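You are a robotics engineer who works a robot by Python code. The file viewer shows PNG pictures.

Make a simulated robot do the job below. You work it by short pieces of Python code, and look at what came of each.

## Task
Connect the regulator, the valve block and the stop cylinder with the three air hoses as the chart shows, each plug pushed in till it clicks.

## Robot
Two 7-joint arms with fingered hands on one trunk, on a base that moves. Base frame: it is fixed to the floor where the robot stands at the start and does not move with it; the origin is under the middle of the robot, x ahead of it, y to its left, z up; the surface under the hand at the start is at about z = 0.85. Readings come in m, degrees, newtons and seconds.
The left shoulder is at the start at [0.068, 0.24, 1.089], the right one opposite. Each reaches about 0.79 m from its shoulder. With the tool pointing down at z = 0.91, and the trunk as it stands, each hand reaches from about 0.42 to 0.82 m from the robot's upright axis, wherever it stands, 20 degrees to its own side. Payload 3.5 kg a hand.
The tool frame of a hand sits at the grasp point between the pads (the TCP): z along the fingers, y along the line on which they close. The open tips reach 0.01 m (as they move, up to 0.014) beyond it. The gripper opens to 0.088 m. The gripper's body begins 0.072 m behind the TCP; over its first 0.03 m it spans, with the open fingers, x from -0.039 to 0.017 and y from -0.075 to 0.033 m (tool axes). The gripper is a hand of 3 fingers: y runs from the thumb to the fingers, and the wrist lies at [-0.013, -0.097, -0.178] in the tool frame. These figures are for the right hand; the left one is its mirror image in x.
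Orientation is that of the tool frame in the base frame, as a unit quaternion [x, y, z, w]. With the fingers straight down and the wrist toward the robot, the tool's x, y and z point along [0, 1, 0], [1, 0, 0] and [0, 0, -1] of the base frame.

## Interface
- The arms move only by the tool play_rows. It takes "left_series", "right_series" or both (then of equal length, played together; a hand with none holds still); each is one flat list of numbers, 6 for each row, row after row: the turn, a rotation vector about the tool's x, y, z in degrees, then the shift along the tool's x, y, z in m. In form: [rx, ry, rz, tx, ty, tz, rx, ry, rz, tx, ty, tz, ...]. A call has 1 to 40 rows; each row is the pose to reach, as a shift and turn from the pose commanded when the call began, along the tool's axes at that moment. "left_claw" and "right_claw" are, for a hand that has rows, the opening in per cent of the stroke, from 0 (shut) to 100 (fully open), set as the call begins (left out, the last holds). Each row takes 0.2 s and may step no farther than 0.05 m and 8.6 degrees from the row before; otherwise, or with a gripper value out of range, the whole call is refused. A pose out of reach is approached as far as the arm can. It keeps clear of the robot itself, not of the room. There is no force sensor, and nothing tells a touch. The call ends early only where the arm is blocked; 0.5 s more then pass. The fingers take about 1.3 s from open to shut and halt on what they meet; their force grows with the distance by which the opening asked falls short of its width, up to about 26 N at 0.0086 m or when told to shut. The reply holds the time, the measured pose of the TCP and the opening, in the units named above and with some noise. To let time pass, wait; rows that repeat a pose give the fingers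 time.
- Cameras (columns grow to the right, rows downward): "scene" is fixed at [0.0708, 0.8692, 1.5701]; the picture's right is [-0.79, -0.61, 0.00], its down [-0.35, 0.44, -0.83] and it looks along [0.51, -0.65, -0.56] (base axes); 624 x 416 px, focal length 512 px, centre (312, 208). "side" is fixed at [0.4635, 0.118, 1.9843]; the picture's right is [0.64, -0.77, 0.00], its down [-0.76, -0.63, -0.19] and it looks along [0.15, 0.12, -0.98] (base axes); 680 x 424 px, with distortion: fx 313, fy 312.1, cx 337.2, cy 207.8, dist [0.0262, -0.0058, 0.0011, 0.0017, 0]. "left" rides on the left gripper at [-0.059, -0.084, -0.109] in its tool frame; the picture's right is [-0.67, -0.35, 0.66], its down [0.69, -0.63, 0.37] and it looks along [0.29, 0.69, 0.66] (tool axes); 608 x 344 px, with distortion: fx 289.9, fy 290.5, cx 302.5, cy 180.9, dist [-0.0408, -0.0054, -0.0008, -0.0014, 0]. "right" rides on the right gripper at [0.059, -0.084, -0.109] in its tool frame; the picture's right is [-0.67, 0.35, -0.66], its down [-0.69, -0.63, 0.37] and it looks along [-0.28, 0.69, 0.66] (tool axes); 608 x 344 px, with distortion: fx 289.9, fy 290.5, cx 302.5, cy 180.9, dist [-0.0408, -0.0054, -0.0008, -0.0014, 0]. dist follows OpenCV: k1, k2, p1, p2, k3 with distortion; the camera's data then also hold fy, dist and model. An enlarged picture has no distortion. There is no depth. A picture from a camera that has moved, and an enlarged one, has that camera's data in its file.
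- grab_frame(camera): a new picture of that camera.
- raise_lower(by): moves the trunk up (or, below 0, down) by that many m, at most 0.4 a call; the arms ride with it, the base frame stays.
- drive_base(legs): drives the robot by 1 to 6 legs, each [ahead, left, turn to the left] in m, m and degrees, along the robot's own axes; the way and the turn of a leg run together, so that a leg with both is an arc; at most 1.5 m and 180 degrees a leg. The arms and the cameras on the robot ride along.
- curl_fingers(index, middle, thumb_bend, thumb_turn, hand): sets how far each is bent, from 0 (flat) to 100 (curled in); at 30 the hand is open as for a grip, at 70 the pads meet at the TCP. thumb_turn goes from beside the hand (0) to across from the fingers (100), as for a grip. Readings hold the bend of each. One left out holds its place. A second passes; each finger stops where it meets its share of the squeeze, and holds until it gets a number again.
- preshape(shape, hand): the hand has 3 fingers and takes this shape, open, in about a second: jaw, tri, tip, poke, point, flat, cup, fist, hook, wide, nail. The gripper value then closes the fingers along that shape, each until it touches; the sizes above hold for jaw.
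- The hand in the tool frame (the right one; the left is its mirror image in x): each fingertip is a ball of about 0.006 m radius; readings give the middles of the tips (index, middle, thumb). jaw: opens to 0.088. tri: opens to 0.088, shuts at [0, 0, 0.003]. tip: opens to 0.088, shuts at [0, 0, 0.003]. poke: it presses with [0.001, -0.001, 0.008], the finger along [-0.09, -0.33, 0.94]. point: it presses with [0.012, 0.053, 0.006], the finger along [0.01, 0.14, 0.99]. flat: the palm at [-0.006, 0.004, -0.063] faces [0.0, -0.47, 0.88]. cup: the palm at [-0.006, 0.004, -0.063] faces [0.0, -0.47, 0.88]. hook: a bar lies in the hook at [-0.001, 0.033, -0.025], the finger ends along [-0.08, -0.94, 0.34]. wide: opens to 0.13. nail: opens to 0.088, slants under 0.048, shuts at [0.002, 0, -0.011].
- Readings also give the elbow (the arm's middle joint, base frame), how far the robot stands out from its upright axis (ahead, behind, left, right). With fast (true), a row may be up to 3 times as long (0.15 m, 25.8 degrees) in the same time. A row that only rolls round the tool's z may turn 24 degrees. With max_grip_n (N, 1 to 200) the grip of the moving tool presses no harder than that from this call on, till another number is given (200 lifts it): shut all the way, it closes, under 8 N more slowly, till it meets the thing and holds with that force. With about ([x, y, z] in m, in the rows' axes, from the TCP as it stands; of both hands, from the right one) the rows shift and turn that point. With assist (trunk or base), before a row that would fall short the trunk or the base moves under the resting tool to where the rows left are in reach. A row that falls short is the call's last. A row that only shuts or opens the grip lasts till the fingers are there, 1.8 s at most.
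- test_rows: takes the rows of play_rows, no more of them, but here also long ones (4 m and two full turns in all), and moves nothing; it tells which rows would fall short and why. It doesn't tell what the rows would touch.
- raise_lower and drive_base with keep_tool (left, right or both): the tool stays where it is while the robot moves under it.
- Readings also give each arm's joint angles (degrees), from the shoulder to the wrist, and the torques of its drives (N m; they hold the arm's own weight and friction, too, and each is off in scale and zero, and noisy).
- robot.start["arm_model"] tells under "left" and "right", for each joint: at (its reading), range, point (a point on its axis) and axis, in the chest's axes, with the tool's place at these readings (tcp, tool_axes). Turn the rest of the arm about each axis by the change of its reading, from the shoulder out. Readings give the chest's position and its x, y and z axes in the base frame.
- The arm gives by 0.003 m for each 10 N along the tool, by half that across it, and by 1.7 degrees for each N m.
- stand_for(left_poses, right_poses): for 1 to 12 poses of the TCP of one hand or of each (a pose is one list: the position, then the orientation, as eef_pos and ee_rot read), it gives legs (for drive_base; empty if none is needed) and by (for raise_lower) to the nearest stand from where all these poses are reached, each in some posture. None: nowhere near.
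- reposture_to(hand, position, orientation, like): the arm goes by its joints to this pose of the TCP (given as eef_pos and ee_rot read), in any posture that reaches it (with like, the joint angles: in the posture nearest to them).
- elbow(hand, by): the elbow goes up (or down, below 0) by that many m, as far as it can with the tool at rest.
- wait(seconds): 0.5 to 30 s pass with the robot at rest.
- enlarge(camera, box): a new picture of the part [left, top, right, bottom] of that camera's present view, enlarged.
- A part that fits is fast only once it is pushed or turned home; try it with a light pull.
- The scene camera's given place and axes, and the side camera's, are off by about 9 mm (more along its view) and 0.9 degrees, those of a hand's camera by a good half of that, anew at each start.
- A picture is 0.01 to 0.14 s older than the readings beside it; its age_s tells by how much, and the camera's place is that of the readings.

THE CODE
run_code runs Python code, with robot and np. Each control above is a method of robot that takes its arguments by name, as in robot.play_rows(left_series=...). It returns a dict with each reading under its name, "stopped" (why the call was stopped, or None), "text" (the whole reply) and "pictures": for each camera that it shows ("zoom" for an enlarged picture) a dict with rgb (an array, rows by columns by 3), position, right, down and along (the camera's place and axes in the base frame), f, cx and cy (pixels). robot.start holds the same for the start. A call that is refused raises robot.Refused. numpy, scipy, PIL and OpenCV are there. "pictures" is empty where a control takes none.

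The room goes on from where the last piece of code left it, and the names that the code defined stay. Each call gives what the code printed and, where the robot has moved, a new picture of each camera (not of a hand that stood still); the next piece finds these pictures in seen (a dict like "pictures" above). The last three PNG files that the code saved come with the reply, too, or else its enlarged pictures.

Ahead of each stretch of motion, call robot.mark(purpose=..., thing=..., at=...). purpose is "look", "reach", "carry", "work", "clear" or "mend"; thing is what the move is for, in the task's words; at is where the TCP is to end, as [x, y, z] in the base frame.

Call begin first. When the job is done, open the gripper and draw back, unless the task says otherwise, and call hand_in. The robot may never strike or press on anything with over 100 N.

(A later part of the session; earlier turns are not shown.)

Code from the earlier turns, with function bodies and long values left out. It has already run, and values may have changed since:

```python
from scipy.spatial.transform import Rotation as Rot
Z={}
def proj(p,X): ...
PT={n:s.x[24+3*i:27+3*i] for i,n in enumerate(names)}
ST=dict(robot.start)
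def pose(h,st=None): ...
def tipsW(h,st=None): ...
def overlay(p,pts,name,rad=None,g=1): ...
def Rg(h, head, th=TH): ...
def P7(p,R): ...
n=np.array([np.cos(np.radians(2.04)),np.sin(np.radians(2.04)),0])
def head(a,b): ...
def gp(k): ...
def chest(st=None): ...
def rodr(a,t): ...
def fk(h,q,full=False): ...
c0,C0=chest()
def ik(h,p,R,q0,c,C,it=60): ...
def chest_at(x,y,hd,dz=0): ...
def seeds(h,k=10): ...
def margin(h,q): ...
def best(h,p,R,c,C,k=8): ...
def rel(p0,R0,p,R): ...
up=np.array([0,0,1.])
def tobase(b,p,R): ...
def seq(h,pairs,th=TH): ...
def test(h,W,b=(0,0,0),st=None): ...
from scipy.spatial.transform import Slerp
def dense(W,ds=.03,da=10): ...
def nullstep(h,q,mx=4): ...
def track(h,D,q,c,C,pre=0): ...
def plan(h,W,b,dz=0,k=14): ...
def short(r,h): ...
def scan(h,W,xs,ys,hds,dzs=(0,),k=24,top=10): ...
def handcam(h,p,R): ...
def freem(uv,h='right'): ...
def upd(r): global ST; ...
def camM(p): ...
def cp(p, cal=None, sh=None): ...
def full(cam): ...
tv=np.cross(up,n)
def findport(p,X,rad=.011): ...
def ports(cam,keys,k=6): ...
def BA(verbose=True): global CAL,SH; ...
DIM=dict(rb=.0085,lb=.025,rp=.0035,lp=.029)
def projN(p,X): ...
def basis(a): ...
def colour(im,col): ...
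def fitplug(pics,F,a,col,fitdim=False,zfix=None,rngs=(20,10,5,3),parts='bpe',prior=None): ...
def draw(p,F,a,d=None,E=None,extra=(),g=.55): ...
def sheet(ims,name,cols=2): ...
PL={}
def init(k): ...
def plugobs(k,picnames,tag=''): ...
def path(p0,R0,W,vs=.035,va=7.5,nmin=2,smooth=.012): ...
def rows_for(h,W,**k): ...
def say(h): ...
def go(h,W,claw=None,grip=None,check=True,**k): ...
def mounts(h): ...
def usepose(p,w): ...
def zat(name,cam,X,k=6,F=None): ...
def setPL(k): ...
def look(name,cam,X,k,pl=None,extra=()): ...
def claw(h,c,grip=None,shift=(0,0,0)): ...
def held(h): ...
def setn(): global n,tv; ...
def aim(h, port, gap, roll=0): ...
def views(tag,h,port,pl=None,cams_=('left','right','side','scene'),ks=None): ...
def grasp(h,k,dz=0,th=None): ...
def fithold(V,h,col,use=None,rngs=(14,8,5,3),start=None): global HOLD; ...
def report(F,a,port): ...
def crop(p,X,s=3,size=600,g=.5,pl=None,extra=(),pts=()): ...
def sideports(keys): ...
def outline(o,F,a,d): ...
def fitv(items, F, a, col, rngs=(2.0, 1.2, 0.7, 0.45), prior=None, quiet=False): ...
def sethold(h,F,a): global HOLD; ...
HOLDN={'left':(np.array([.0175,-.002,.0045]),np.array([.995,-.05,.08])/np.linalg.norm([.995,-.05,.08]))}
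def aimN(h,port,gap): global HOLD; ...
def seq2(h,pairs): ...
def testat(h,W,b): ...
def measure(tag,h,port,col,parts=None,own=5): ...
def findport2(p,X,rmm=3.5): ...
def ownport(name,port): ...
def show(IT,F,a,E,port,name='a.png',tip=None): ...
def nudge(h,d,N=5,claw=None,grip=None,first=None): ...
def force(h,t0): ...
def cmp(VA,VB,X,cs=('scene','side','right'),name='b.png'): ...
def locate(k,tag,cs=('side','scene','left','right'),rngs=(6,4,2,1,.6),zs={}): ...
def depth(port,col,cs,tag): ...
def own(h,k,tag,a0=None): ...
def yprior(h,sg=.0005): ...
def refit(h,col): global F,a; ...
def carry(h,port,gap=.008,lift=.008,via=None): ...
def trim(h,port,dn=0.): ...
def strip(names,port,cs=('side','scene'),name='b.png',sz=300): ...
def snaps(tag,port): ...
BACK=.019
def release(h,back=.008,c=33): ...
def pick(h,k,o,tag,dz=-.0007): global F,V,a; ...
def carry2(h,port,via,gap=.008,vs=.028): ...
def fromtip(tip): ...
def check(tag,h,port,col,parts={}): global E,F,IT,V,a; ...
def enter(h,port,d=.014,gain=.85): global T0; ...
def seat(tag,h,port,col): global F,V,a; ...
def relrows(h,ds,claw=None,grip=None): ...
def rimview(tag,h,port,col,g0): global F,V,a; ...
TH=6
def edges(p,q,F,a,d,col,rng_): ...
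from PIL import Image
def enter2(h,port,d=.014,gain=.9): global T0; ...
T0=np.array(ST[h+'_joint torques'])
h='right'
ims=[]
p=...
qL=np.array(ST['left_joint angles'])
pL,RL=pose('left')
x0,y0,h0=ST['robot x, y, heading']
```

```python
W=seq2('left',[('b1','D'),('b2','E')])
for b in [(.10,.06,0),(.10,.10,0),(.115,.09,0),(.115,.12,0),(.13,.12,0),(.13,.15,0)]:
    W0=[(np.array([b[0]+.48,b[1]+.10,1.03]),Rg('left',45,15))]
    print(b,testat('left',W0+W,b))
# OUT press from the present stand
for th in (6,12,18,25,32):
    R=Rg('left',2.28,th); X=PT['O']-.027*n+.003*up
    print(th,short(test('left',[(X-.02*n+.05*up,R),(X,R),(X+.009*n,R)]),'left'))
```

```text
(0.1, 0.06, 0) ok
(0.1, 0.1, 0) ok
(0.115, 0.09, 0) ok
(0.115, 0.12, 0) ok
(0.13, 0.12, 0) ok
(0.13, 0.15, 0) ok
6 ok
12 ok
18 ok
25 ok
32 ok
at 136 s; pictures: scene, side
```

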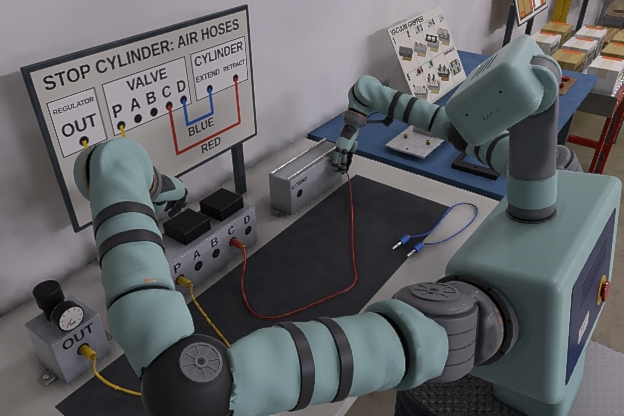

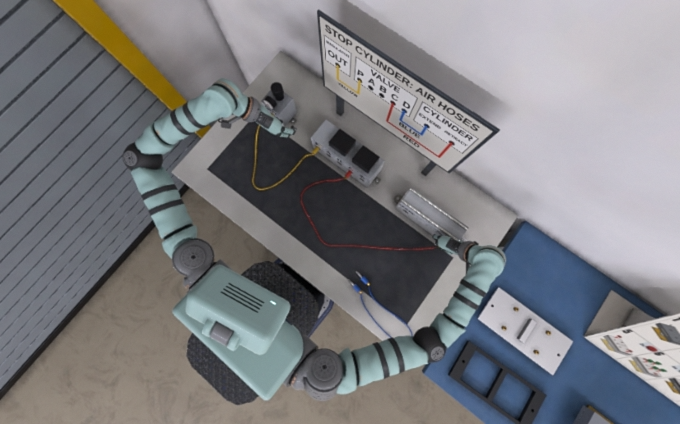

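```python
h='right'
park=np.array([0.678,-0.094,1.11]); Rp=Rg('right',0,32)
c=handcam('right',park+[-.018,-.115,0],Rp)
print([np.round(proj(c,X)) for X in (PT['D'],PT['E'],PT['R'],PL['b1'][0])])
robot.mark(purpose='clear',thing='red plug in RETRACT',at=list(map(float,park)))
release(h,.011,33)
p,R=pose(h)
r=go(h,[(p+.028*up-.002*n,R),(p+.075*up-.025*n,Slerp([0,1],Rot.concatenate([R,Rp]))(.25)),(park,Rp)],vs=.04,va=7)
depth('R','r',['left','side','scene'],'dR1')
```

```text
[array([295.,  85.]), array([254., 135.]), array([198., 204.]), array([136., -58.])]
right t 136.9 pos [ 0.7382 -0.1021  0.9034] open 0.0304 q [  70.   58.  -37.   59.  142. -109.  -50.] tips [[0.0058, 0.024, 0.002], [-0.0092, 0.0201, 0.0029], [0.0023, -0.0208, 0.0032]]
right t 138.8 pos [ 0.679  -0.095   1.1076] open 0.0291 q [ 67.  82. -20.  96. 140. -91. -40.] tips [[0.0048, 0.0204, 0.0034], [-0.0092, 0.0201, 0.0029], [0.0, -0.0209, 0.0026]]
  err mm [ 1.  -1.  -2.4] deg [0.1101 0.2036 0.0316] 7 rows
E 3.0 0.0109; 
edges ['71/72', '63/63', '73/75'] off [[-0.1, -0.1], [-0.1, 0.2], [-0.2, -0.1]] tip sd [0.2  0.39 0.34]
R shoulder gap mm 0.5 yaw 0.9 pitch 1.2
at 139 s; pictures: scene, right, side, d_R.png
```

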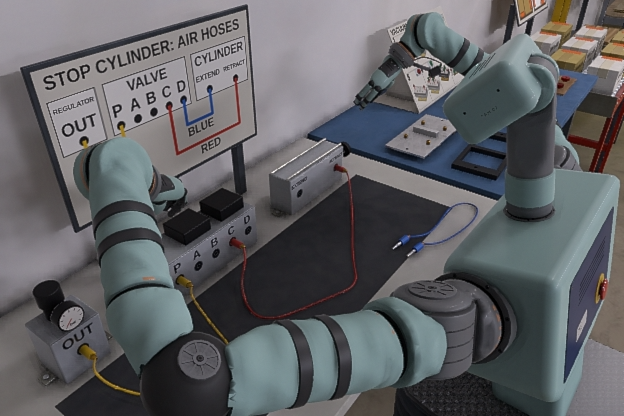

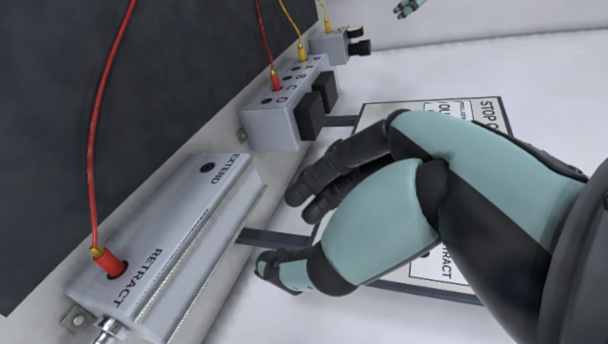

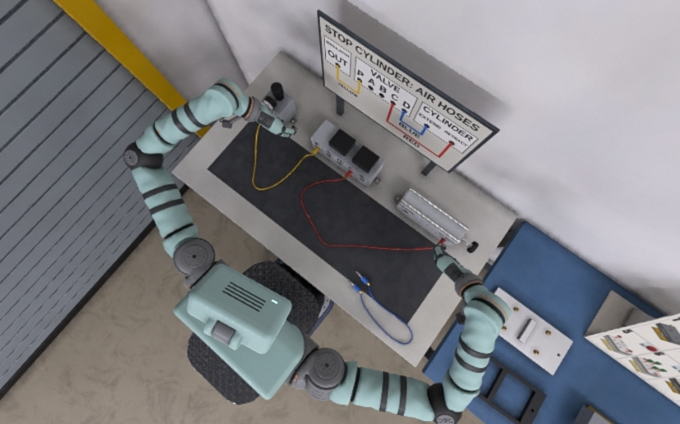

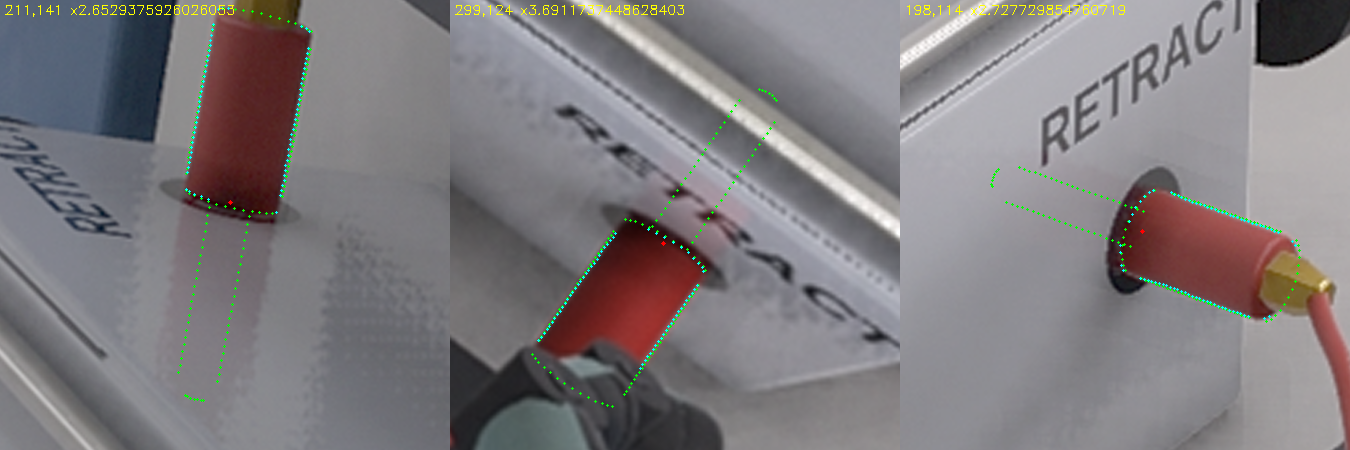

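```python
ims=[]
def ringcrop(p,port,mm=12,size=340,g=.5):
    q=cp(p); k=q['f']/np.linalg.norm(q['position']-PT[port])/1e3
    return crop(p,PT[port]-.004*n,mm/k,size=size,g=g)
for port in 'OPCR':
    ims.append(ringcrop(zat('z1'+port+'r','right',PT[port]-.004*n,6),port))
for port in 'OPCR':
    ims.append(ringcrop(zat('z1'+port+'s','side',PT[port]-.004*n,6),port,g=1))
for port in 'OPCR':
    ims.append(ringcrop(zat('z1'+port+'c','scene',PT[port]-.004*n,6),port,g=.7))
ims.append(ringcrop(Z['R7left'],'R')); ims.append(ringcrop(Z['dR1left'],'R'))
pC=zat('z1Cl','left',PT['C']-.004*n,6)
if pC is not None: ims.append(ringcrop(pC,'C'))
sheet(ims,'a.png',4)
depth('O','y',['side','scene'],'dO2'); depth('R','r',['right','left','side','scene'],'dR2')
```

```text
edges ['9/9', '80/80'] off [[0.4, -0.5], [0.6, 0.7]] tip sd [0.34 0.28 0.52]
O shoulder gap mm -1.4 yaw -0.4 pitch -0.7
E 7.7 0.0109; 
E 0.6 0.0109; 
edges ['80/80', '65/72', '63/63', '74/74'] off [[0.0, 0.1], [-0.1, -0.4], [0.4, 0.8], [0.3, -0.2]] tip sd [0.16 0.17 0.26]
R shoulder gap mm 0.3 yaw 0.3 pitch 0.6
at 139 s; pictures: a.png, d_O.png, d_R.png
```

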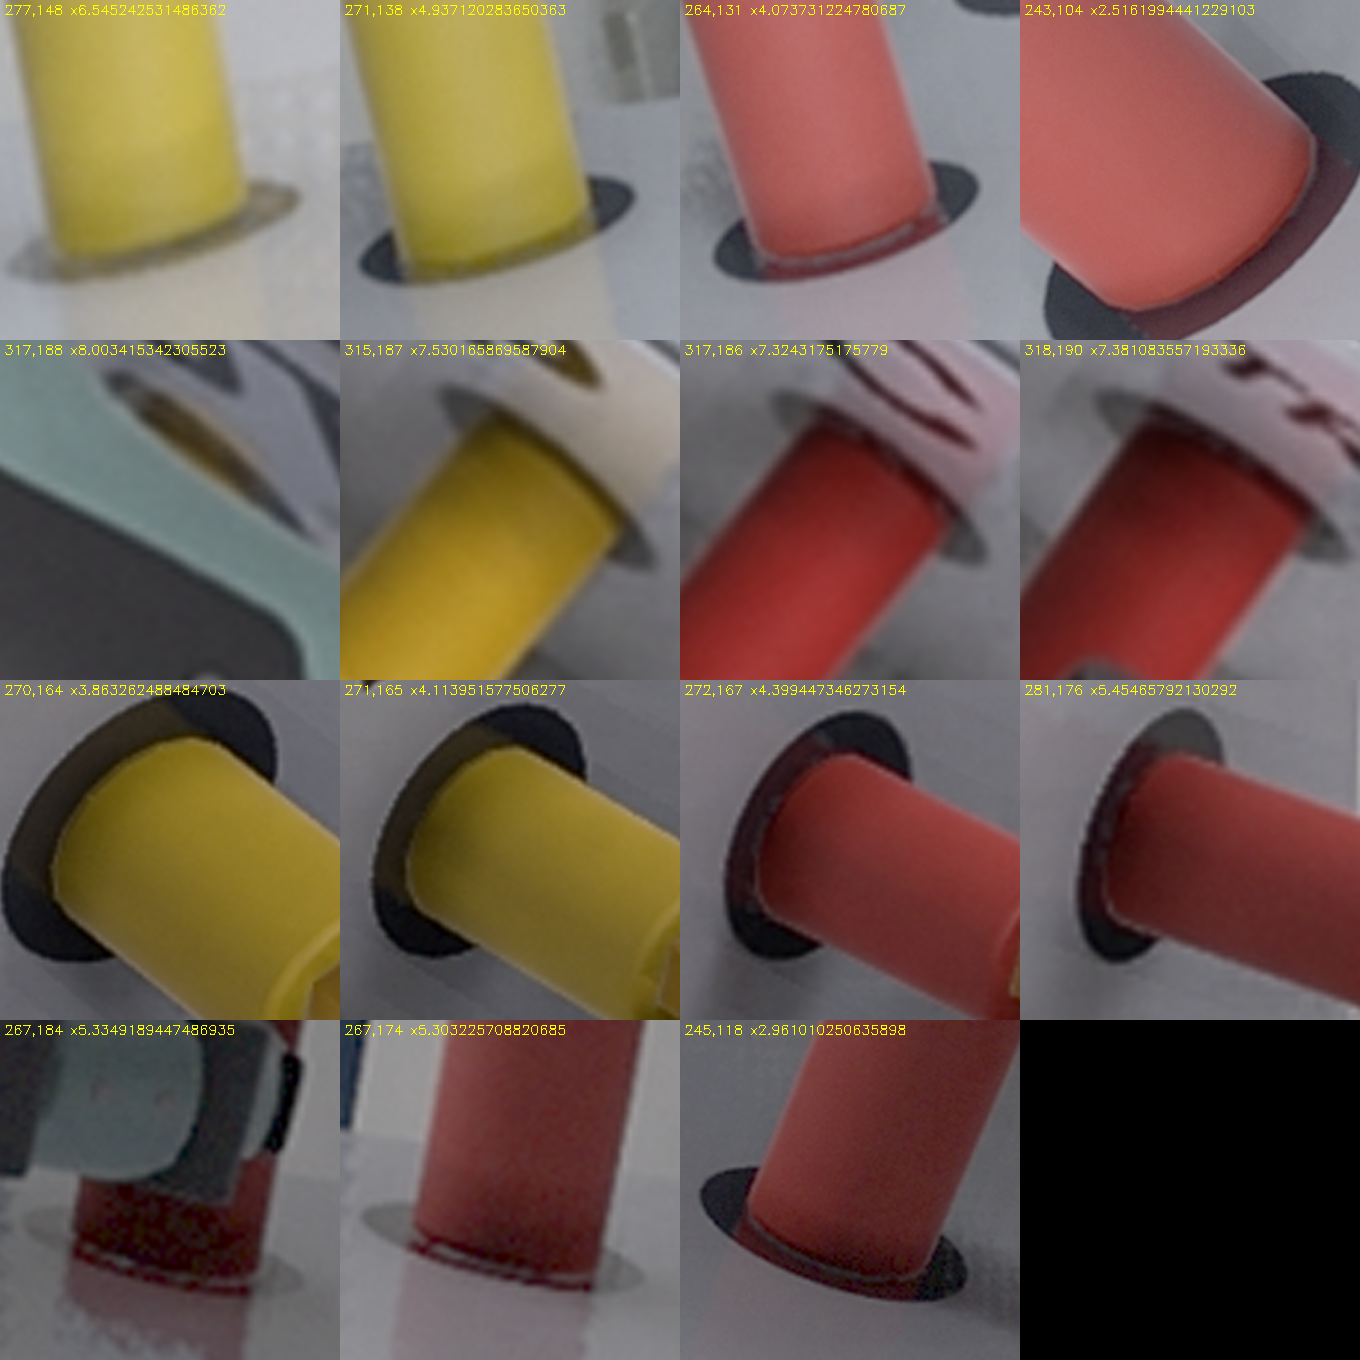

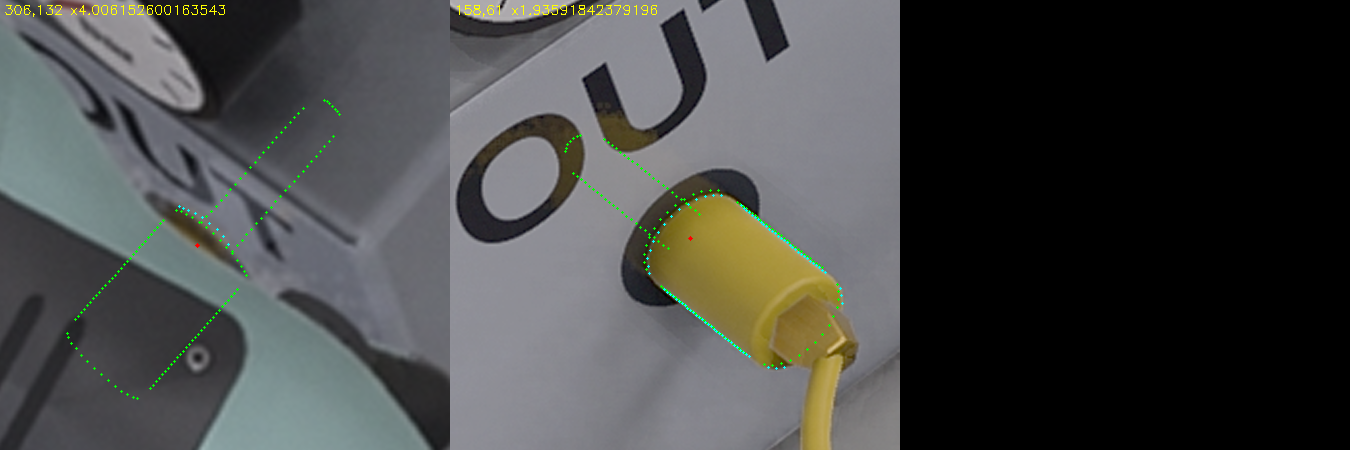

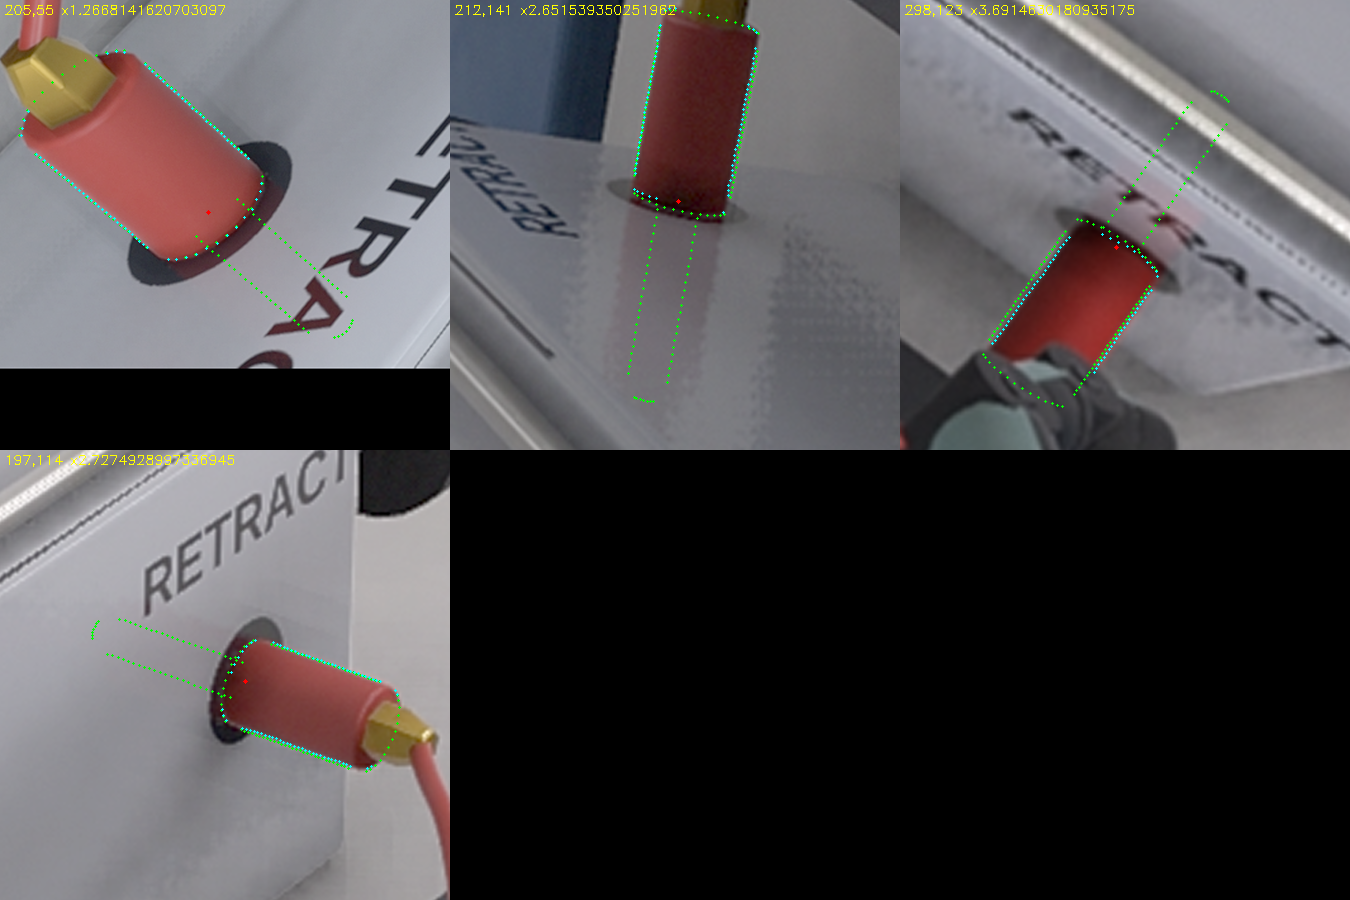

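```python
h='left'; R=Rg('left',2.28,20); X=PT['O']-.030*n+.0035*up
print(test('left',[(X-.02*n+.05*up,R),(X,R),(X+.009*n,R)])['text'][:400])
robot.mark(purpose='reach',thing='yellow plug in OUT',at=list(map(float,X)))
p0,R0=pose(h); mid=Slerp([0,1],Rot.concatenate([R0,R]))
r=go(h,[(np.array([.675,.63,1.0]),mid(.7)),(X-.010*n+.04*up,R),(X,R)],claw=33,vs=.035,va=7)
if r:
    print(ST['left_elbow'] if 'left_elbow' in ST else [k for k in ST if 'elbow' in k])
    F,a=PT['O']-.0008*n,n.copy()
    p=zat('O5left','left',F-.02*n,4); usepose(p,1); p['shot']=None
    F1,a1,E1=fitv([(p,'be',.01)],F,a,'y',rngs=(4,2.5,1.2,.6),prior=lambda FF,aa:np.r_[(FF-F)/.0012,(aa-a)/.01])
    for nm,FF in(('reading',F),('own cam',F1)):
        rim=FF-DIM['lb']*a; print(nm,[np.round([(t-rim)@n*1e3,(t-rim)@tv*1e3,(t-rim)[2]*1e3],1).tolist() for t in tipsW(h)])
    V={c:zat('O5'+c,c,F-.02*n,6 if c!='scene' else 4) for c in('scene','side','right')}
    sheet([draw(p,F1,a1,extra=tipsW(h))]+[draw(q,F,a,extra=tipsW(h)) for q in V.values() if q is not None],'a.png')
```

```text
every row is in reach
left fingertips at the last pose, as now bent (base frame): [[0.712, 0.642, 0.9], [0.725, 0.643, 0.904], [0.715, 0.684, 0.902]]
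left t 141.2 pos [0.7064 0.6621 0.9046] open 0.0305 q [ 62.  80. -47.  62. 154. -88. -79.] tips [[-0.0047, 0.0207, 0.0026], [0.0094, 0.0199, 0.0035], [0.0007, -0.0209, 0.0015]]
  err mm [ 0.7036 -0.551   1.4693] deg [-0.1141  0.0747 -0.3221] 10 rows
[0.3659, 0.7072, 1.0842]
edges ['36/36'] off [[-0.0, -0.0]] tip sd [0.26 0.44 0.38]
reading [[-7.0, -21.3, 1.0], [6.6, -20.5, 4.9], [-2.0, 20.3, 3.8]]
own cam [[-6.3, -21.1, 0.6], [7.3, -20.4, 4.5], [-1.3, 20.5, 3.4]]
at 141 s; pictures: scene, left, side, a.png
```

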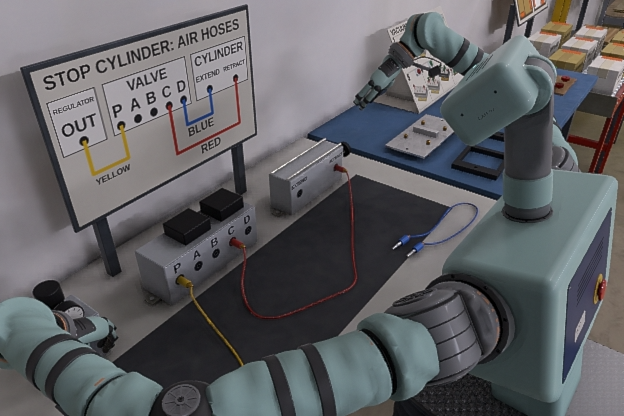

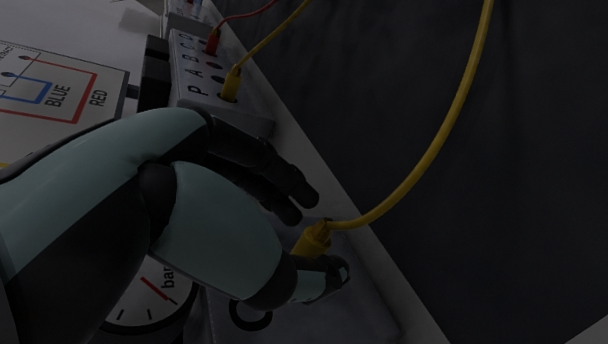

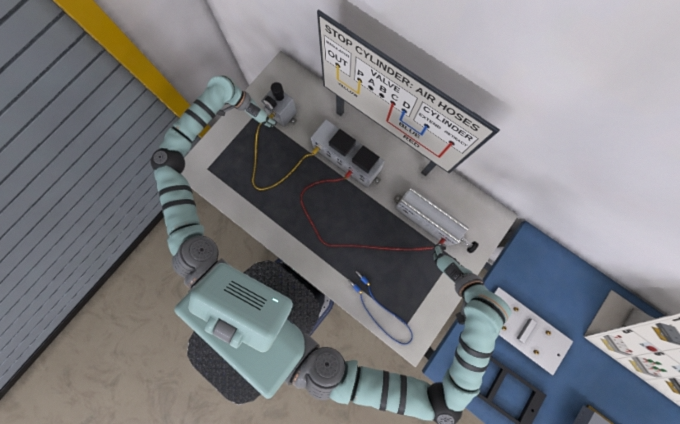

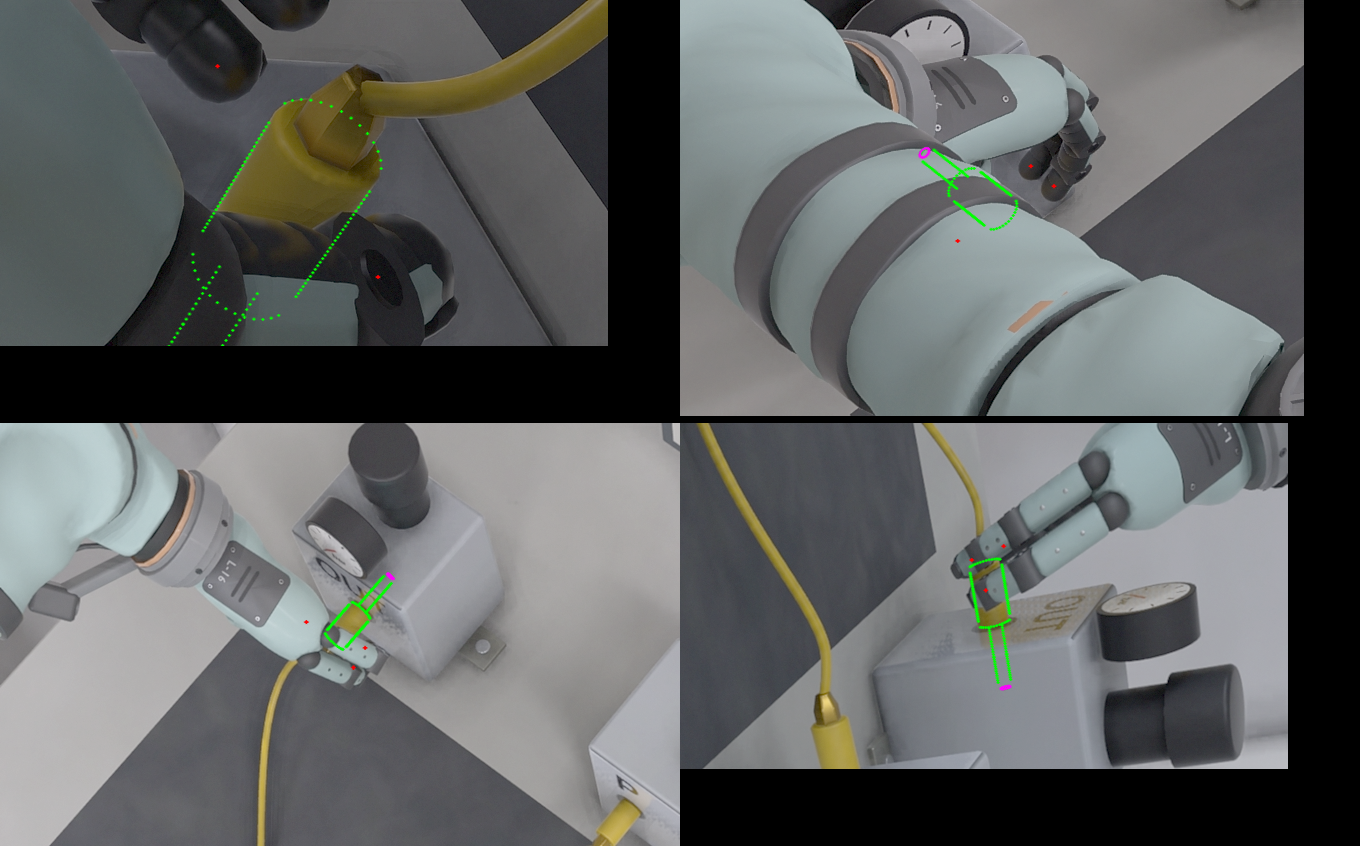

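```python
h='left'; p,R=pose(h)
robot.mark(purpose='work',thing='yellow plug home in OUT',at=list(map(float,p+.005*n-.002*up)))
T0=np.array(ST[h+'_joint torques'])
claw(h,0,grip=14,shift=-.0018*up-.001*n); print(force(h,T0))
p=zat('O6left','left',F-.02*n,4); usepose(p,1); p['shot']=None
rim=F-DIM['lb']*a; print([np.round([(t-rim)@n*1e3,(t-rim)@tv*1e3,(t-rim)[2]*1e3],1).tolist() for t in tipsW(h)])
if ST['left_gripper' if 'left_gripper' in ST else [k for k in ST if k.startswith('left') and ('open' in k or 'grip' in k)][0]]<.009:
    nudge(h,.009*n,N=5); print('total',force(h,T0))
V={c:zat('O7'+c,c,PT['O']-.01*n,6 if c!='left' else 4) for c in('left','side','right')}
sheet([draw(p,F,a),draw(V['left'],F,a,extra=tipsW(h))]+[ringcrop(V[c],'O',mm=8,size=400,g=.7) for c in('side','right')],'a.png')
```

```text
left t 141.9 pos [0.7069 0.662  0.9015] open 0.0198 q [ 60.  80. -44.  62. 153. -90. -78.] tips [[-0.0051, 0.0161, 0.0034], [0.0091, 0.0132, 0.0028], [-0.0006, -0.0158, 0.002]]
[-0.2 -0.5 -0.4]
[[-6.5, -16.8, -3.1], [6.6, -13.9, 2.3], [-2.7, 15.1, -0.2]]
at 142 s; pictures: scene, left, side, a.png
```

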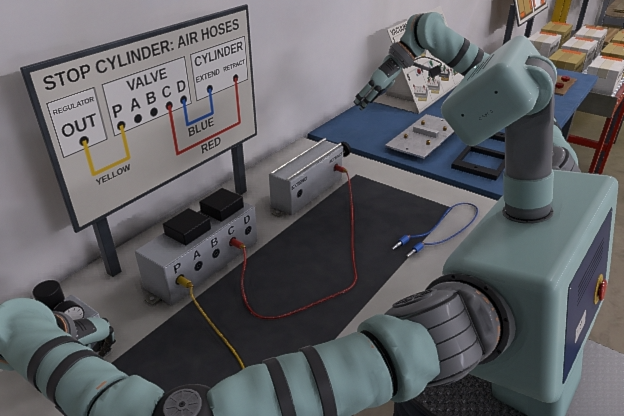

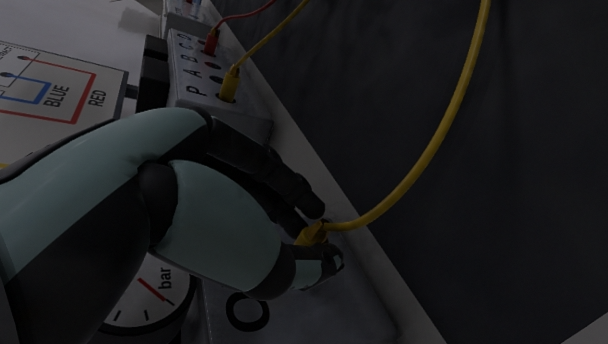

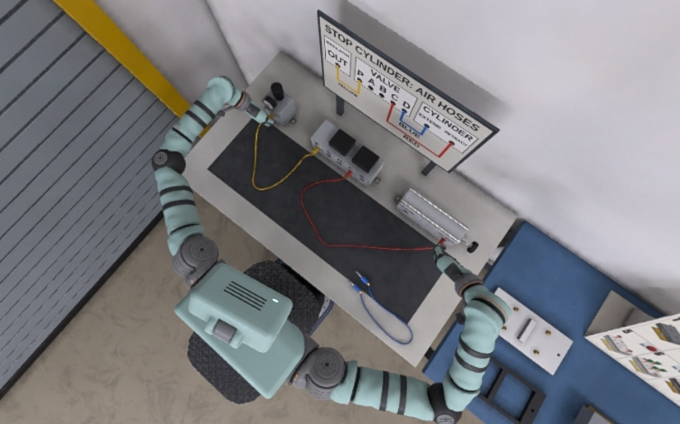

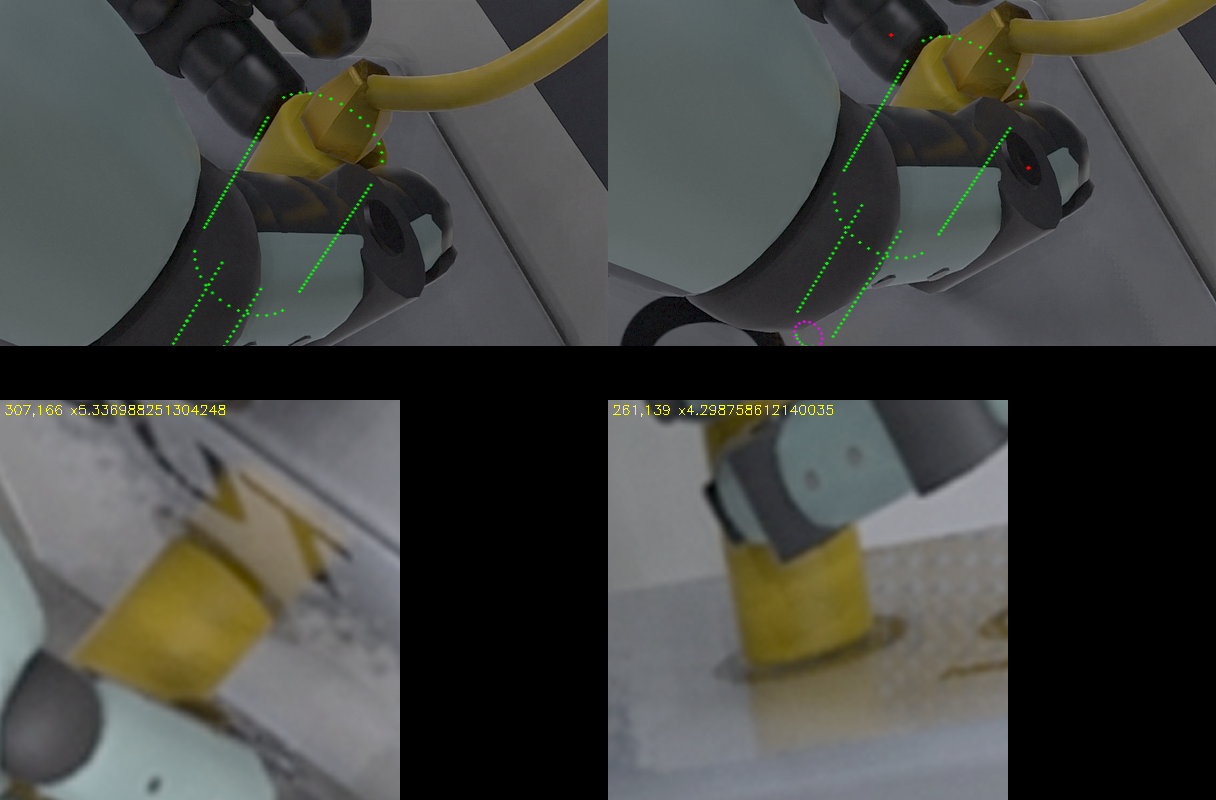

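```python
h='left'
claw(h,0,grip=14); print(force(h,T0))
p=zat('O6left','left',F-.02*n,4); usepose(p,1); p['shot']=None
rim=F-DIM['lb']*a; print([np.round([(t-rim)@n*1e3,(t-rim)@tv*1e3,(t-rim)[2]*1e3],1).tolist() for t in tipsW(h)])
OK=[k for k in ST if k.startswith('left') and ('open' in k or 'grip' in k)]; print(OK)
if ST[OK[0]]<.0095:
    nudge(h,.009*n,N=5); print('total',force(h,T0))
V={c:zat('O7'+c,c,PT['O']-.01*n,6 if c!='left' else 4) for c in('left','side','right')}
sheet([draw(p,F,a),draw(V['left'],F,a,extra=tipsW(h))]+[ringcrop(V[c],'O',mm=12,size=400,g=.7) for c in('side','right')],'a.png')
```

```text
left t 142.8 pos [0.7064 0.662  0.901 ] open 0.0093 q [ 60.  80. -44.  63. 153. -90. -78.] tips [[-0.0053, 0.0073, 0.0024], [0.0094, 0.0115, 0.0033], [-0.0009, -0.0112, 0.0026]]
[1.2 0.3 0.3]
[[-7.5, -8.0, -2.7], [6.6, -12.2, 1.4], [-3.3, 10.5, -1.3]]
['left_opening']
left t 144.3 pos [0.71   0.6637 0.902 ] open 0.0079 q [ 62.  78. -44.  60. 152. -91. -78.] tips [[-0.0062, 0.0067, 0.0032], [0.0089, 0.0087, 0.0024], [-0.0041, -0.0095, 0.0018]]
  moved n/left/up mm [3.7 1.6 1. ] force n/left/up [14.5  0.1 -0.6]
total [15.6  0.3 -0.2]
at 144 s; pictures: scene, left, side, a.png
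```

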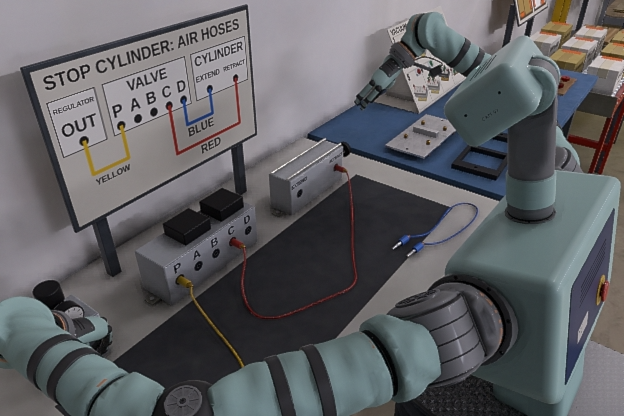

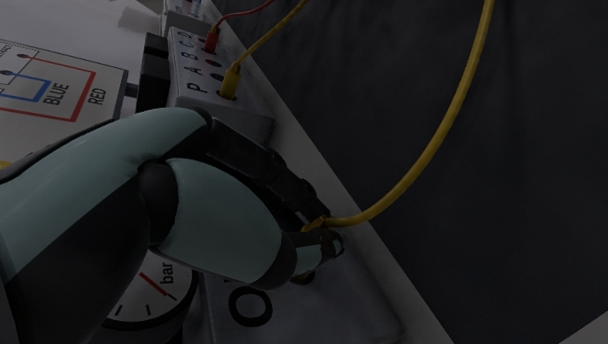

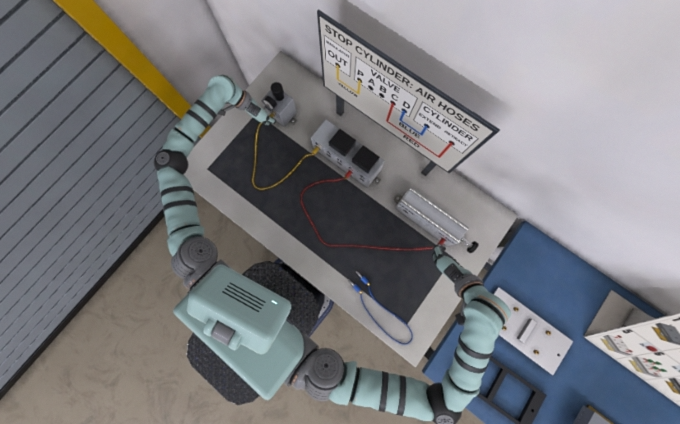

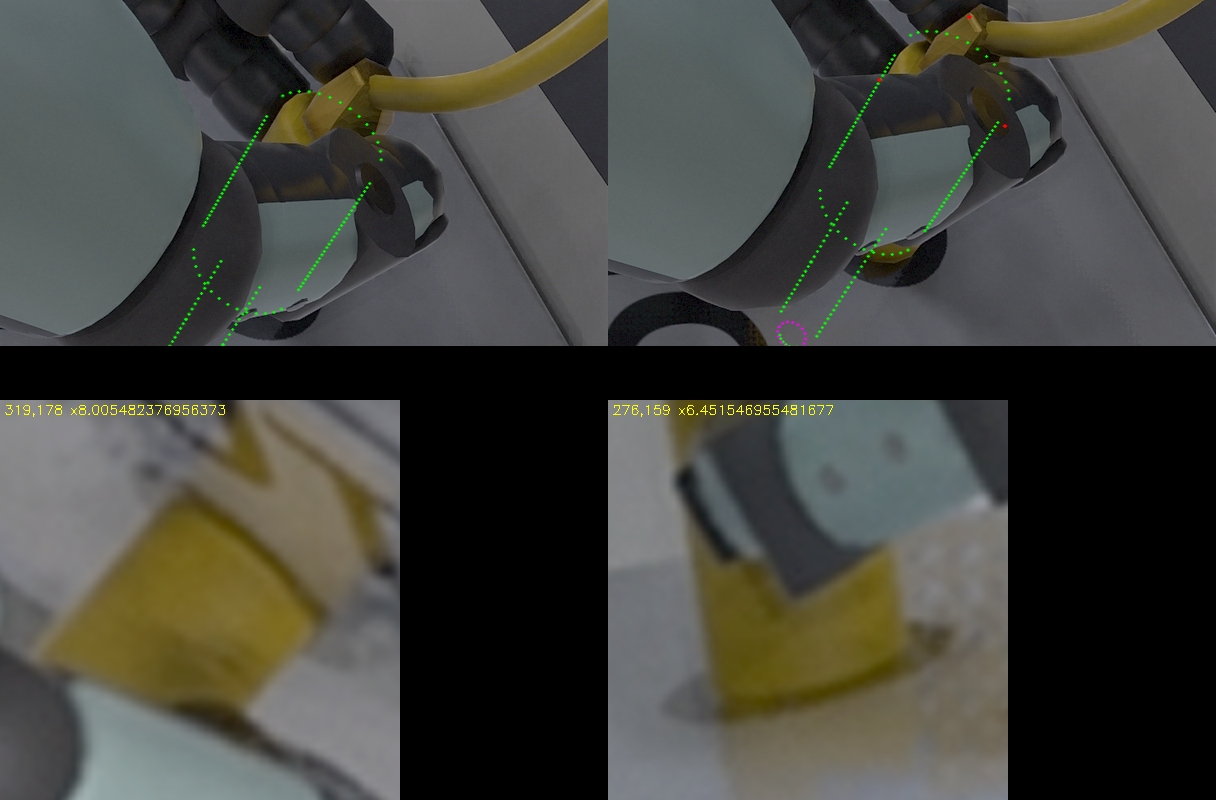

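```python
h='left'
nudge(h,.0045*n,N=3); print('total',force(h,T0))
V={c:zat('O8'+c,c,PT['O']-.01*n,6 if c!='left' else 4) for c in('left','side','right')}
sheet([ringcrop(Z[t+c],'O',mm=14,size=400,g=.7) for c in('side','right') for t in('O5','O7','O8')],'a.png',3)
```

```text
left t 145.4 pos [0.7126 0.6625 0.9028] open 0.0089 q [ 63.  77. -45.  58. 152. -92. -78.] tips [[-0.0062, 0.0067, 0.0032], [0.0079, 0.0098, 0.0035], [-0.0068, -0.0093, 0.002]]
  moved n/left/up mm [ 2.6 -1.3  0.8] force n/left/up [3.7 0.3 0.3]
total [19.4  0.8  0.1]
at 145 s; pictures: scene, side, a.png
```

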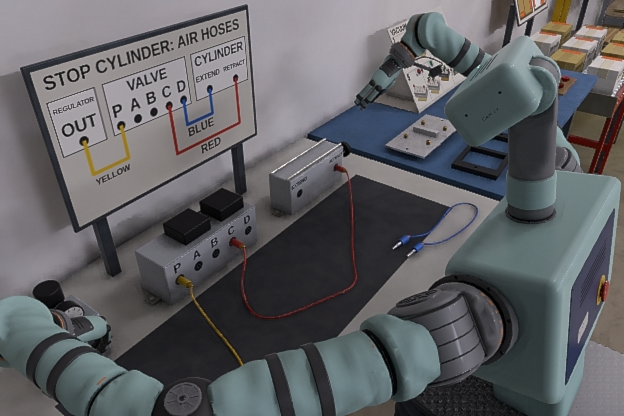

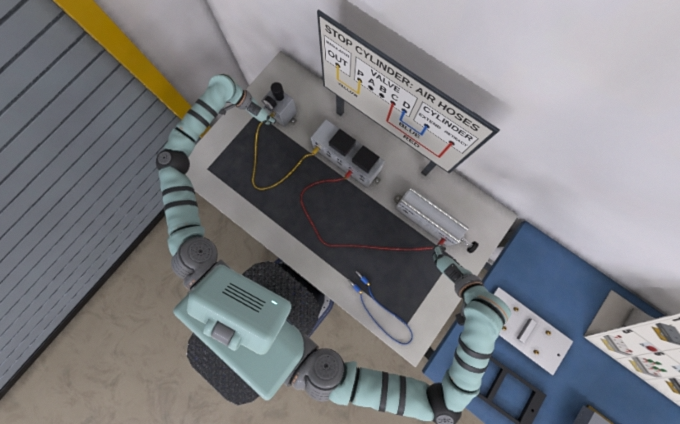

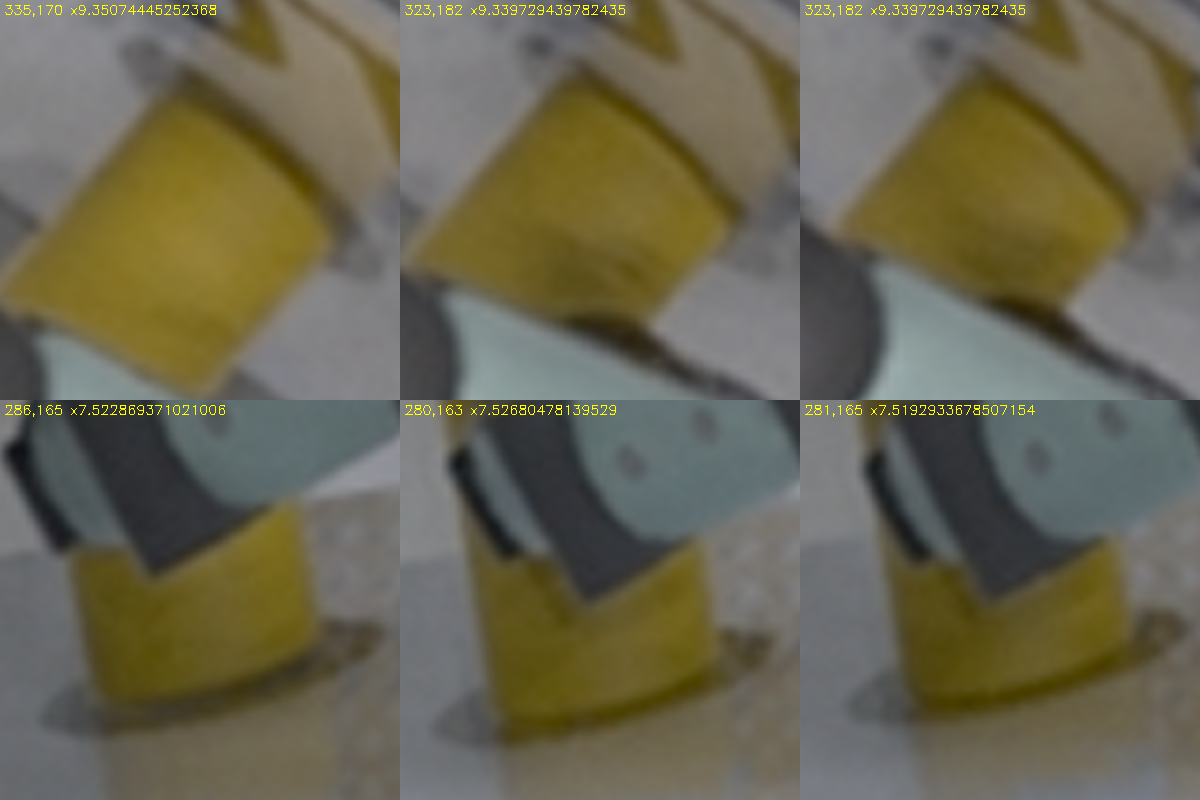

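```python
locate('b1','b1a',cs=('side','scene'),rngs=(4,2,1,.6)); Image.open('a.png').save('b.png')
locate('b2','b2a',cs=('side','scene'),rngs=(4,2,1,.6))
pz=zat('bloop','side',np.array([.45,-.06,.85]),3); Image.fromarray(pz['rgb']).save('c.png')
print(TH,BACK,HOLDN)
```

```text
edges ['133/135', '121/123'] off [[-0.2, 0.2], [-0.3, 0.0]] tip sd [0.44 0.52 0.56]
b1 [0.4859 0.0293 0.8572] [-0.2816  0.0975 -0.4181] head 83.89833962581802
edges ['127/135', '120/124'] off [[-0.4, 0.3], [-0.4, -0.0]] tip sd [0.43 0.52 0.56]
b2 [0.4468 0.0329 0.8571] [-0.2971  0.1604 -0.3468] head 84.02723975145506
6 0.019 {'left': (array([ 0.0175, -0.002 ,  0.0045]), array([ 0.9955, -0.05  ,  0.08  ])), 'right': (array([-0.0175, -0.002 ,  0.0045]), array([-0.9955, -0.05  ,  0.08  ]))}
at 145 s; pictures: b.png, a.png, c.png
```

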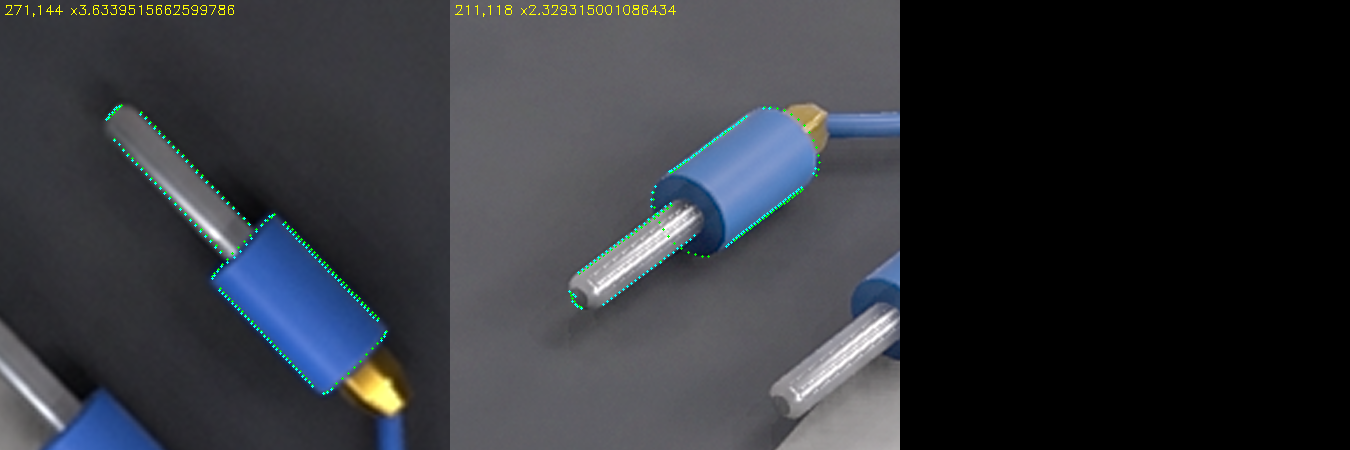

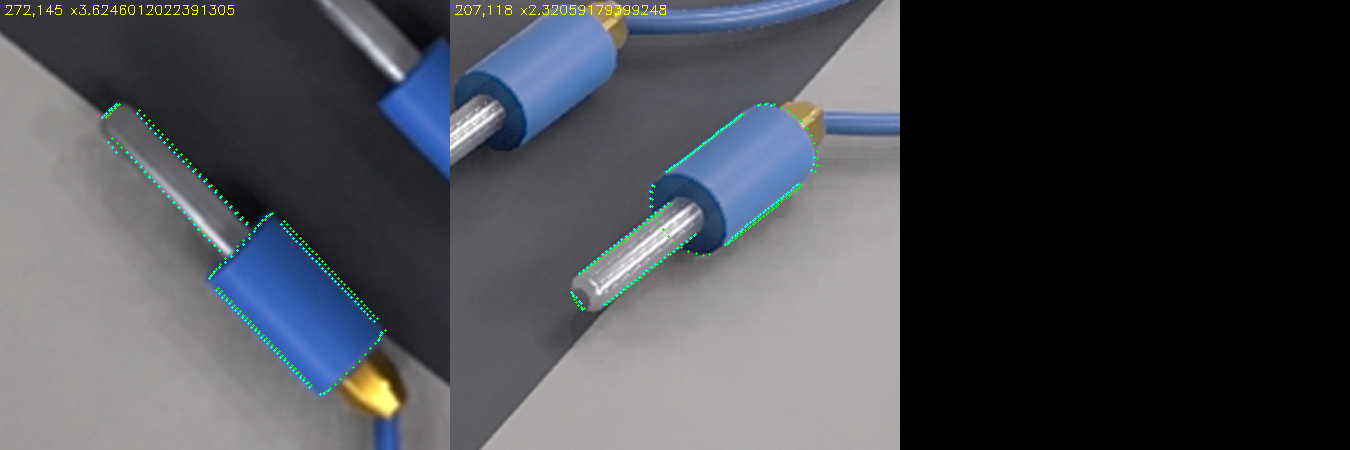

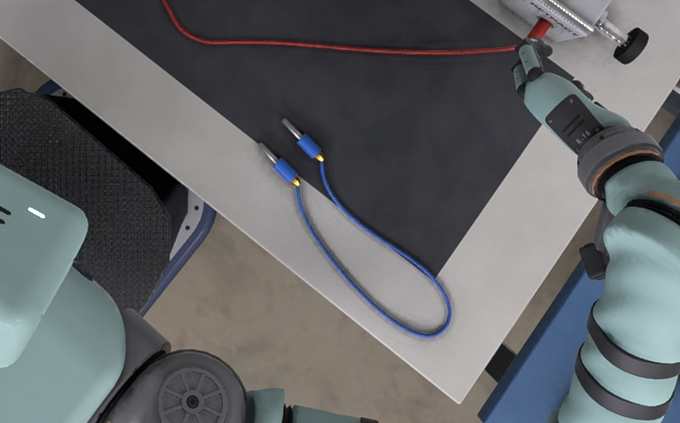

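```python
h='left'; BACK=.0178
print([ (k,v) for k,v in ST.items() if 'stands' in k or 'out' in k])
q=cp(pz)
def onplane(q,u,z):
    d=q['along']+q['right']*(u[0]-q['cx'])/q['f']+q['down']*(u[1]-q['cy'])/q['f']; d=np.array(d); return q['position']+d*(z-q['position'][2])/d[2]
print('bench corner',onplane(q,(459,402),.85),'base corner',onplane(q,(215,212),.2),'blue table',onplane(q,(478,415),.75),onplane(q,(600,220),.75))
pg,Rg1=grasp(h,'b1'); dB=np.array([.125-.133,.125-.2066,0])
pre=pg-dB+np.array([.02,.035,.085]); Rpre=Rg('left',72,8)
robot.mark(purpose='clear',thing='yellow plug in OUT',at=list(map(float,pose(h)[0]-.012*n+.035*up)))
release(h,.013,33)
p,R=pose(h); mid=Slerp([0,1],Rot.concatenate([R,Rpre]))
robot.mark(purpose='reach',thing='first blue plug',at=list(map(float,pg)))
r=go(h,[(p+.03*up-.006*n,R),(np.array([.665,.61,.985]),mid(.08)),(np.array([.585,.38,1.0]),mid(.5)),(pre,Rpre)],vs=.045,va=7.5)
depth('O','y',['right','side','scene'],'dO3')
```

```text
[('stands out', [0.601, 0.264, 0.601, 0.571]), ("left joints allow a turn about the tool's z of", [160.0, -60.0]), ("right joints allow a turn about the tool's z of", [140.0, -50.0])]
bench corner [ 0.3743 -0.2875  0.85  ] base corner [0.2975 0.0168 0.2   ] blue table [ 0.3697 -0.3496  0.75  ] [ 0.6497 -0.3308  0.75  ]
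left t 146.6 pos [0.7053 0.6636 0.9012] open 0.0281 q [ 58.  78. -39.  63. 150. -92. -76.] tips [[-0.0059, 0.019, 0.0027], [0.0087, 0.0193, 0.003], [-0.0011, -0.0206, 0.0021]]
left t 150.7 pos [0.5142 0.1254 0.9463] open 0.0291 q [ 115.   24.  -80.  119.  101. -114.  137.] tips [[-0.0053, 0.0194, 0.0026], [0.0087, 0.0193, 0.003], [-0.0004, -0.0215, 0.0025]]
  err mm [ 2.1475 -2.753   1.0987] deg [-0.0604 -0.1341  0.2134] 16 rows
P none; 
edges ['61/80', '70/80', '79/80'] off [[-0.2, -0.8], [0.4, -0.4], [-0.1, -0.1]] tip sd [0.18 0.23 0.32]
O shoulder gap mm 0.5 yaw -0.4 pitch -0.9
at 151 s; pictures: scene, left, side, d_O.png
```

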